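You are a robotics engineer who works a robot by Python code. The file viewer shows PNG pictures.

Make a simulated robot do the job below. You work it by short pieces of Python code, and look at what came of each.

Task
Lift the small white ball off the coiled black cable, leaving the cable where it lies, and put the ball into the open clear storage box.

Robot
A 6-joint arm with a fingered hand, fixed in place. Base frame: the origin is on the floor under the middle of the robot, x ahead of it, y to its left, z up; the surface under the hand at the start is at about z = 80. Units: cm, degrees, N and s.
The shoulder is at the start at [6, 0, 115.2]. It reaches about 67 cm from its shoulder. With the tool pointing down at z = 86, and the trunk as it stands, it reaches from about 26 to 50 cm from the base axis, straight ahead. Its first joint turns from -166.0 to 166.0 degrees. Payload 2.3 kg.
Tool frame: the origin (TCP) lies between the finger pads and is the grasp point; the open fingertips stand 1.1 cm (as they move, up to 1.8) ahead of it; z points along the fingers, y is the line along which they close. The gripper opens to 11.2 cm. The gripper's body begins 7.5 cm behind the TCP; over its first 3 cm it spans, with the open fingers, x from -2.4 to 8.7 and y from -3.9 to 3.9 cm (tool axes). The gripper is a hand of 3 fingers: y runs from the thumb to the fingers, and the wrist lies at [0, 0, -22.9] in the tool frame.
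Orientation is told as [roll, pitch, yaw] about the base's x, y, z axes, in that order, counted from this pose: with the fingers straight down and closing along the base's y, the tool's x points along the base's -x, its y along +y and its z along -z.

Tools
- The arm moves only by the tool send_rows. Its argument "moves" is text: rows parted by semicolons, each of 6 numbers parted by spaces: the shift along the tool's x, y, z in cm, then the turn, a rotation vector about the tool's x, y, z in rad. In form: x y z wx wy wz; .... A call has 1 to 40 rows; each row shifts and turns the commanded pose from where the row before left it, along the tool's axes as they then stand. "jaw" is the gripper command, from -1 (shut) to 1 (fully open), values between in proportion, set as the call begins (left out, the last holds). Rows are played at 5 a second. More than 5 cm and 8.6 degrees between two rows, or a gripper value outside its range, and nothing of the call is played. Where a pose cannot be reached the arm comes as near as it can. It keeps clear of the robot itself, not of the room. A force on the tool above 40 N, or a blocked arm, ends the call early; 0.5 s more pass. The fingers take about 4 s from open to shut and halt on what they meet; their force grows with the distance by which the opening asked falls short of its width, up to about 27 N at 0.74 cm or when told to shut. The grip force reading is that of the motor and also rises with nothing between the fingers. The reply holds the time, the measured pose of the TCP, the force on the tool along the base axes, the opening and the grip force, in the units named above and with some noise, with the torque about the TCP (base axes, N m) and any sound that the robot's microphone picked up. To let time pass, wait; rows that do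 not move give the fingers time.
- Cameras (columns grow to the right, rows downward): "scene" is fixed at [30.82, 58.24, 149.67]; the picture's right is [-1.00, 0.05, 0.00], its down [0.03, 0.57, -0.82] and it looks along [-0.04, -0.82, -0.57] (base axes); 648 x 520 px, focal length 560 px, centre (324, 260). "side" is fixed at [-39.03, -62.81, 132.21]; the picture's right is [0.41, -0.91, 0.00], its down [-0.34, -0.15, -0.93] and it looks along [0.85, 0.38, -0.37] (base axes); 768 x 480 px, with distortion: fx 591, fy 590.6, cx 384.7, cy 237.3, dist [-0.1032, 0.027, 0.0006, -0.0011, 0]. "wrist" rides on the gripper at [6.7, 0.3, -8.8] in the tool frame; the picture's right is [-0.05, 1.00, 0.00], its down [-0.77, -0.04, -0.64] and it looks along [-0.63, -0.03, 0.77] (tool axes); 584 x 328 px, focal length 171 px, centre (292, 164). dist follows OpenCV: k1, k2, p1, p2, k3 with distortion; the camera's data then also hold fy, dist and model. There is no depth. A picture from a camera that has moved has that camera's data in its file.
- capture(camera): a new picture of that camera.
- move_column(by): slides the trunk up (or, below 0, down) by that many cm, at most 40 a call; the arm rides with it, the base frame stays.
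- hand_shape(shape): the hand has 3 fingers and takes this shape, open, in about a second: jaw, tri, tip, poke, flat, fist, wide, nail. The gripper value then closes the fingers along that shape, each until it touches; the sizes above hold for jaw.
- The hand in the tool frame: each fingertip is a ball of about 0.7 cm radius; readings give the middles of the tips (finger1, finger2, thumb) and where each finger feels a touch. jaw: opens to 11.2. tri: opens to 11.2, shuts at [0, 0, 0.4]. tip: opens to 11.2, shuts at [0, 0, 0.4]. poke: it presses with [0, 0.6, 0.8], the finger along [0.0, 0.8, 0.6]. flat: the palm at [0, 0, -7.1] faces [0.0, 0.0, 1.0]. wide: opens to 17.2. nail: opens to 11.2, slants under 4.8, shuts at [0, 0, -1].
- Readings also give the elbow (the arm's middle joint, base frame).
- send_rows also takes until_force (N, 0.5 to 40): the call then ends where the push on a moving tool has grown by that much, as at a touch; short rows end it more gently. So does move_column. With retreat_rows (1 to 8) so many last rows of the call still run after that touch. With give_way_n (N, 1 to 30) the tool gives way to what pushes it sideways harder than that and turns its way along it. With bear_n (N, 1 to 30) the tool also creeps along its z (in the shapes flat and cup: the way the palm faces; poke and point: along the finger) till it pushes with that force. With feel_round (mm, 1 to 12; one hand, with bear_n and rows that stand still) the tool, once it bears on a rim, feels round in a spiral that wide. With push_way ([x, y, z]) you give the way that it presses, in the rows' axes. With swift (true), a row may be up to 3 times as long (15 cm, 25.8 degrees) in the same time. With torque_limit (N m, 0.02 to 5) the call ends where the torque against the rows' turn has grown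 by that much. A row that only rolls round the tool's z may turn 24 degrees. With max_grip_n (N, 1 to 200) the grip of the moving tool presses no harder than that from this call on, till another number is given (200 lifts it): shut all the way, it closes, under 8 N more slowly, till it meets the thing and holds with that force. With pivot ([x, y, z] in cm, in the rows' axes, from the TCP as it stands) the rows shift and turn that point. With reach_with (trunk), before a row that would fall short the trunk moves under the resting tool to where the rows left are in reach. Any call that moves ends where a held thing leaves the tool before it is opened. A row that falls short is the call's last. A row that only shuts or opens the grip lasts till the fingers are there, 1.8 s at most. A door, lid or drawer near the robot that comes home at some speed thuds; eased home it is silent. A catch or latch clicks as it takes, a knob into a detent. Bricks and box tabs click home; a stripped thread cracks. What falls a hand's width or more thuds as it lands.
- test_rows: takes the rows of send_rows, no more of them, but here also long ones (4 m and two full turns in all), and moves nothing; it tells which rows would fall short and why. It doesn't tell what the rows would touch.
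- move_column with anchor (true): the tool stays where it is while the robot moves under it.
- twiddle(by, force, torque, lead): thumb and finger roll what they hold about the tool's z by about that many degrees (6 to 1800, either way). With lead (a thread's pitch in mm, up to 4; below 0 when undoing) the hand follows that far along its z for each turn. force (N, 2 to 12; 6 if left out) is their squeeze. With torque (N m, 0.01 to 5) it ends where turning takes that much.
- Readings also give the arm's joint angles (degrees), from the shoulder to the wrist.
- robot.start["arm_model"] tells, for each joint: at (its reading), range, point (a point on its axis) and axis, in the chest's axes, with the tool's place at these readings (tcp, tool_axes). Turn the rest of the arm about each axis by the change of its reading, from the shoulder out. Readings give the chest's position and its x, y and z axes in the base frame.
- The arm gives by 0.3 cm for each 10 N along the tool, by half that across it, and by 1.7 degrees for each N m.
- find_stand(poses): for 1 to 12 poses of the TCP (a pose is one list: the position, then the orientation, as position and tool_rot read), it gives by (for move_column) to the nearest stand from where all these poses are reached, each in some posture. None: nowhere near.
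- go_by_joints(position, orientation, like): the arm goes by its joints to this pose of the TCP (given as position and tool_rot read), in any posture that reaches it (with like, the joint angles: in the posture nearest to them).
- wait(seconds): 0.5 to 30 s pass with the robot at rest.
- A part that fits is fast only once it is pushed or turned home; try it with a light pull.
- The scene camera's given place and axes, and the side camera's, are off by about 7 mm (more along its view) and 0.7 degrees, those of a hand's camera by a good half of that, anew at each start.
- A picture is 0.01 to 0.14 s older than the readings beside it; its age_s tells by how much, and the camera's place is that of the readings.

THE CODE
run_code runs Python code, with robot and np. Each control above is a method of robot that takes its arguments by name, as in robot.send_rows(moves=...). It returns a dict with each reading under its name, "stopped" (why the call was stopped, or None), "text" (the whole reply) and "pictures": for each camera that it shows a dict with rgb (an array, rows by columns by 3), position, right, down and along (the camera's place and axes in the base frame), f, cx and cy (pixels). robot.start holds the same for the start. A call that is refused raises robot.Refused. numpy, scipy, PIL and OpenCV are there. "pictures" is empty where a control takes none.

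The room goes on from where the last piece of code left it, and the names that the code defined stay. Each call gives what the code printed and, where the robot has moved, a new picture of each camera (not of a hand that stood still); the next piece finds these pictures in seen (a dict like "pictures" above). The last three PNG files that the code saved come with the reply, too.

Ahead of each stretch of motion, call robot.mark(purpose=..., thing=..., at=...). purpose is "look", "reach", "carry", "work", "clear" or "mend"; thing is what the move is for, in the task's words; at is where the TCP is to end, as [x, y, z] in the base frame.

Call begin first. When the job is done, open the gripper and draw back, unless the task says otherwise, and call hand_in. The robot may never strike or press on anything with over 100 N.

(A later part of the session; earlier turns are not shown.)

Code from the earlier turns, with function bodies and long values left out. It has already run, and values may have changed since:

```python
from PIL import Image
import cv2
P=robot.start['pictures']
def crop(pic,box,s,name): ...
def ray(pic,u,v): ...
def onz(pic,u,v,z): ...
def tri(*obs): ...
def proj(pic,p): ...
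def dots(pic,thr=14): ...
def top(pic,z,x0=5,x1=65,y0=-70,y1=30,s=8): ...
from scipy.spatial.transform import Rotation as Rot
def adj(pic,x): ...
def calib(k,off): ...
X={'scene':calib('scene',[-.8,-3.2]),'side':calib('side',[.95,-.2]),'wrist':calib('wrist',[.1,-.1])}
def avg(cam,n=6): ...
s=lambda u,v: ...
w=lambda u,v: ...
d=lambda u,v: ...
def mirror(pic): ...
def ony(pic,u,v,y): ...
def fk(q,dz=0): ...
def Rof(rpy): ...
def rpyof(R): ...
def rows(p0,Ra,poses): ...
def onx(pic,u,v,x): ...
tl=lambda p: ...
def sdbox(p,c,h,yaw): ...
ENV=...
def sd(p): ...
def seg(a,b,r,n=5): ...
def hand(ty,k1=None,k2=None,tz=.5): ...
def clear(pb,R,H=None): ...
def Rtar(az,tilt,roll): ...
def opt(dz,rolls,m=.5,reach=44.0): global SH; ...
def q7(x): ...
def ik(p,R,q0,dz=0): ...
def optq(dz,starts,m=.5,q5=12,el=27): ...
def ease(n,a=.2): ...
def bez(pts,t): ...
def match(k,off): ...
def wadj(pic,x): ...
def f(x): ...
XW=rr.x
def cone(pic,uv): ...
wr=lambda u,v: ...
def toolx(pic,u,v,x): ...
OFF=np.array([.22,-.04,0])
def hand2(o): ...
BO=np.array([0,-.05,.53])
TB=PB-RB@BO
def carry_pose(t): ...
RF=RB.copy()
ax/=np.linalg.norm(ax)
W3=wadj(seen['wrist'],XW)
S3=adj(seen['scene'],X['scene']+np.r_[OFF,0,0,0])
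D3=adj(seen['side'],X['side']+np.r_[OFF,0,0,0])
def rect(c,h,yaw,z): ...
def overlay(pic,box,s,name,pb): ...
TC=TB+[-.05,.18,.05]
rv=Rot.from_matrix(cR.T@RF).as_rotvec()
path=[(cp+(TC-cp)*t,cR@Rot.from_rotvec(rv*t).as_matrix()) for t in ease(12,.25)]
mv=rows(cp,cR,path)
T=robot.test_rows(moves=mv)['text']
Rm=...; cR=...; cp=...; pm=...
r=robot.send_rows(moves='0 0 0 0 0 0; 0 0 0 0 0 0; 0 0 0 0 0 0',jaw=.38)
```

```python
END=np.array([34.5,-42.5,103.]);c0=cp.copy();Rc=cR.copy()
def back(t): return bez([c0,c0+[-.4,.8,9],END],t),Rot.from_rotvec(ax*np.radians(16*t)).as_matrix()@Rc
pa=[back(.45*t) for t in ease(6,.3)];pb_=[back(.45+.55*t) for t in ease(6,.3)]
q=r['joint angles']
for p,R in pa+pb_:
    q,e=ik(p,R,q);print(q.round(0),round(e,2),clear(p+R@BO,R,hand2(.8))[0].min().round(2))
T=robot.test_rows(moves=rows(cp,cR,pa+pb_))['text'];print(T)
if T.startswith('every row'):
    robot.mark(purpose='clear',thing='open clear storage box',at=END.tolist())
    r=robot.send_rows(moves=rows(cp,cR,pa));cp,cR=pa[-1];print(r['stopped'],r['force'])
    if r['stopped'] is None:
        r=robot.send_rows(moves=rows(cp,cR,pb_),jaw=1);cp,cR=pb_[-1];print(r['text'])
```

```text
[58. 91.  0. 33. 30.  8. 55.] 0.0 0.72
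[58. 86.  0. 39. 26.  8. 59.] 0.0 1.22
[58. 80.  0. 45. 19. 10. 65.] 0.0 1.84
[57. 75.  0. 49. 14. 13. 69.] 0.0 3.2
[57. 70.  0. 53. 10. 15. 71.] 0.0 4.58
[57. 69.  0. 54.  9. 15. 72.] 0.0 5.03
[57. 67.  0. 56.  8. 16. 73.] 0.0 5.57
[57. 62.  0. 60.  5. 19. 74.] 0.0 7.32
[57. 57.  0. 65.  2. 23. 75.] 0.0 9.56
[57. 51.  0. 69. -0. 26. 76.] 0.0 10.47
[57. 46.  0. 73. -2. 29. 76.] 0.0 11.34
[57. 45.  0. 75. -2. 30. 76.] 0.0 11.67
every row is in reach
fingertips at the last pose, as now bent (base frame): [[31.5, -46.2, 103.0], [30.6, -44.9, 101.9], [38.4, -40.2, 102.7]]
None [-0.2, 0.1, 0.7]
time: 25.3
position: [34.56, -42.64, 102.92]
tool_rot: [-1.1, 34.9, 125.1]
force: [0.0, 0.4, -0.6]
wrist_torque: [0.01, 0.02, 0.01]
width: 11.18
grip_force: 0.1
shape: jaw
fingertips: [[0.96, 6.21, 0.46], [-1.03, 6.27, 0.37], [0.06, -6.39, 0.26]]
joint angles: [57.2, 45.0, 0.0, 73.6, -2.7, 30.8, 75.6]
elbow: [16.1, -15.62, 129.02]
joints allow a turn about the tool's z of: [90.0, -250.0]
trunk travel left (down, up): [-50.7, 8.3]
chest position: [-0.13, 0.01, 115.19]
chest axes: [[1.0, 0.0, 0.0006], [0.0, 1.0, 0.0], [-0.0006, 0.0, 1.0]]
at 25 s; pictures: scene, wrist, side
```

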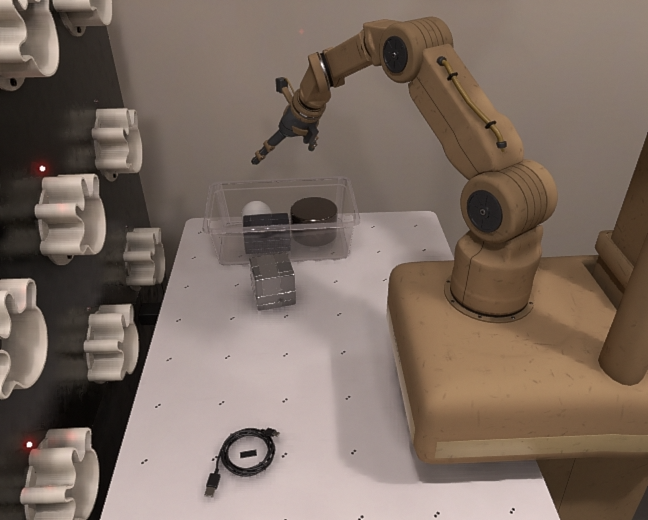

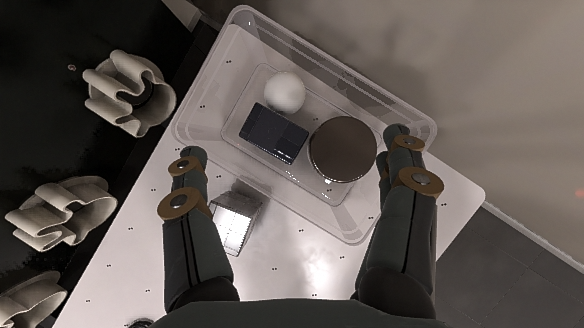

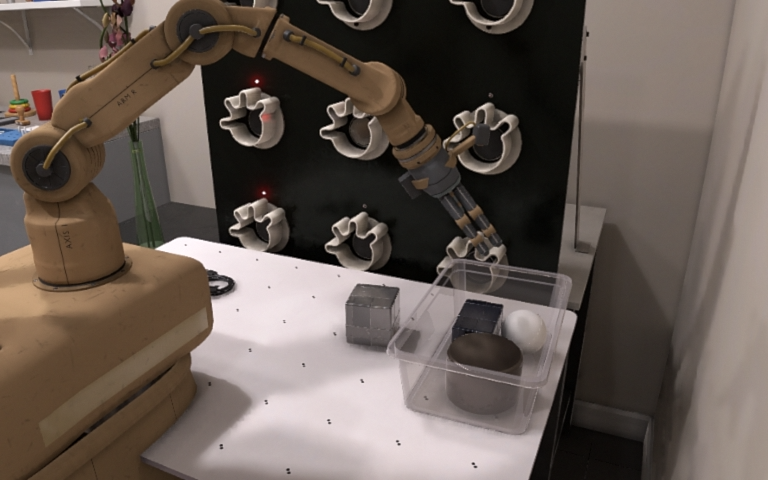

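```python
print(tri((wadj(seen['wrist'],XW),285,93),(adj(seen['side'],X['side']+np.r_[OFF,0,0,0]),524,331.5)))
def pair(cam,box,s,n):
    Image.fromarray(np.hstack([np.array(Image.fromarray(np.asarray(p[cam]['rgb']).astype(np.uint8)).crop(box).resize(((box[2]-box[0])*s,(box[3]-box[1])*s),Image.BICUBIC)) for p in(P,seen)])).save(n)
pair('scene',(190,400,300,510),6,'a.png');pair('side',(330,240,600,450),3,'b.png')
```

```text
(array([ 41.63, -49.94,  84.17]), [0.05, 0.05])
at 25 s; pictures: a.png, b.png
```

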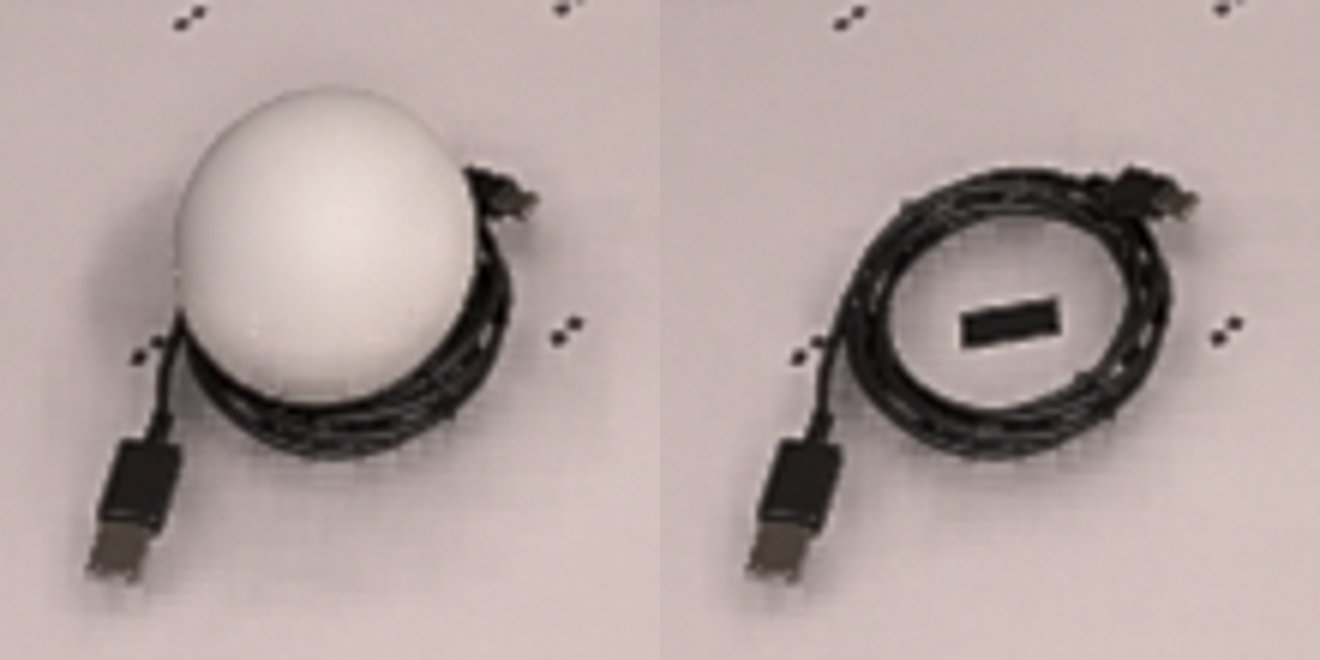

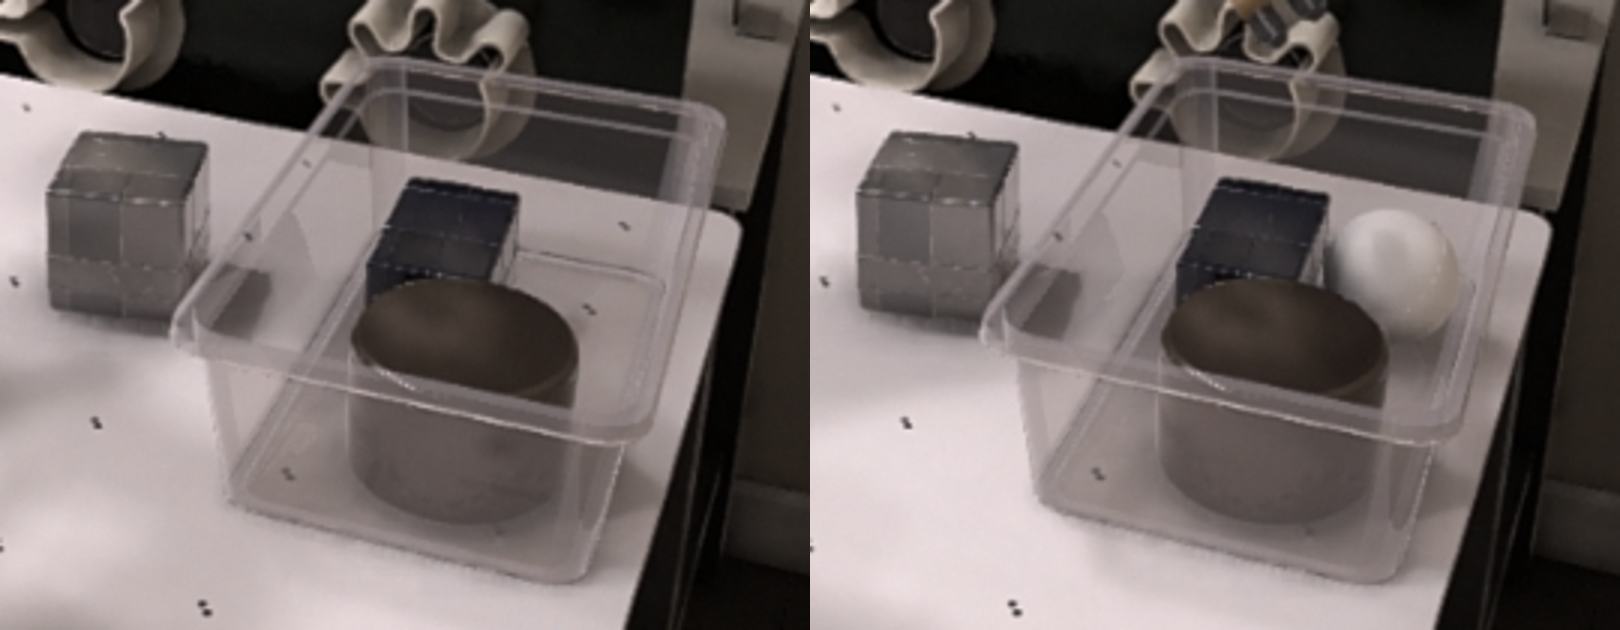

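Request:
hand_in()

```text
Handed in.
```

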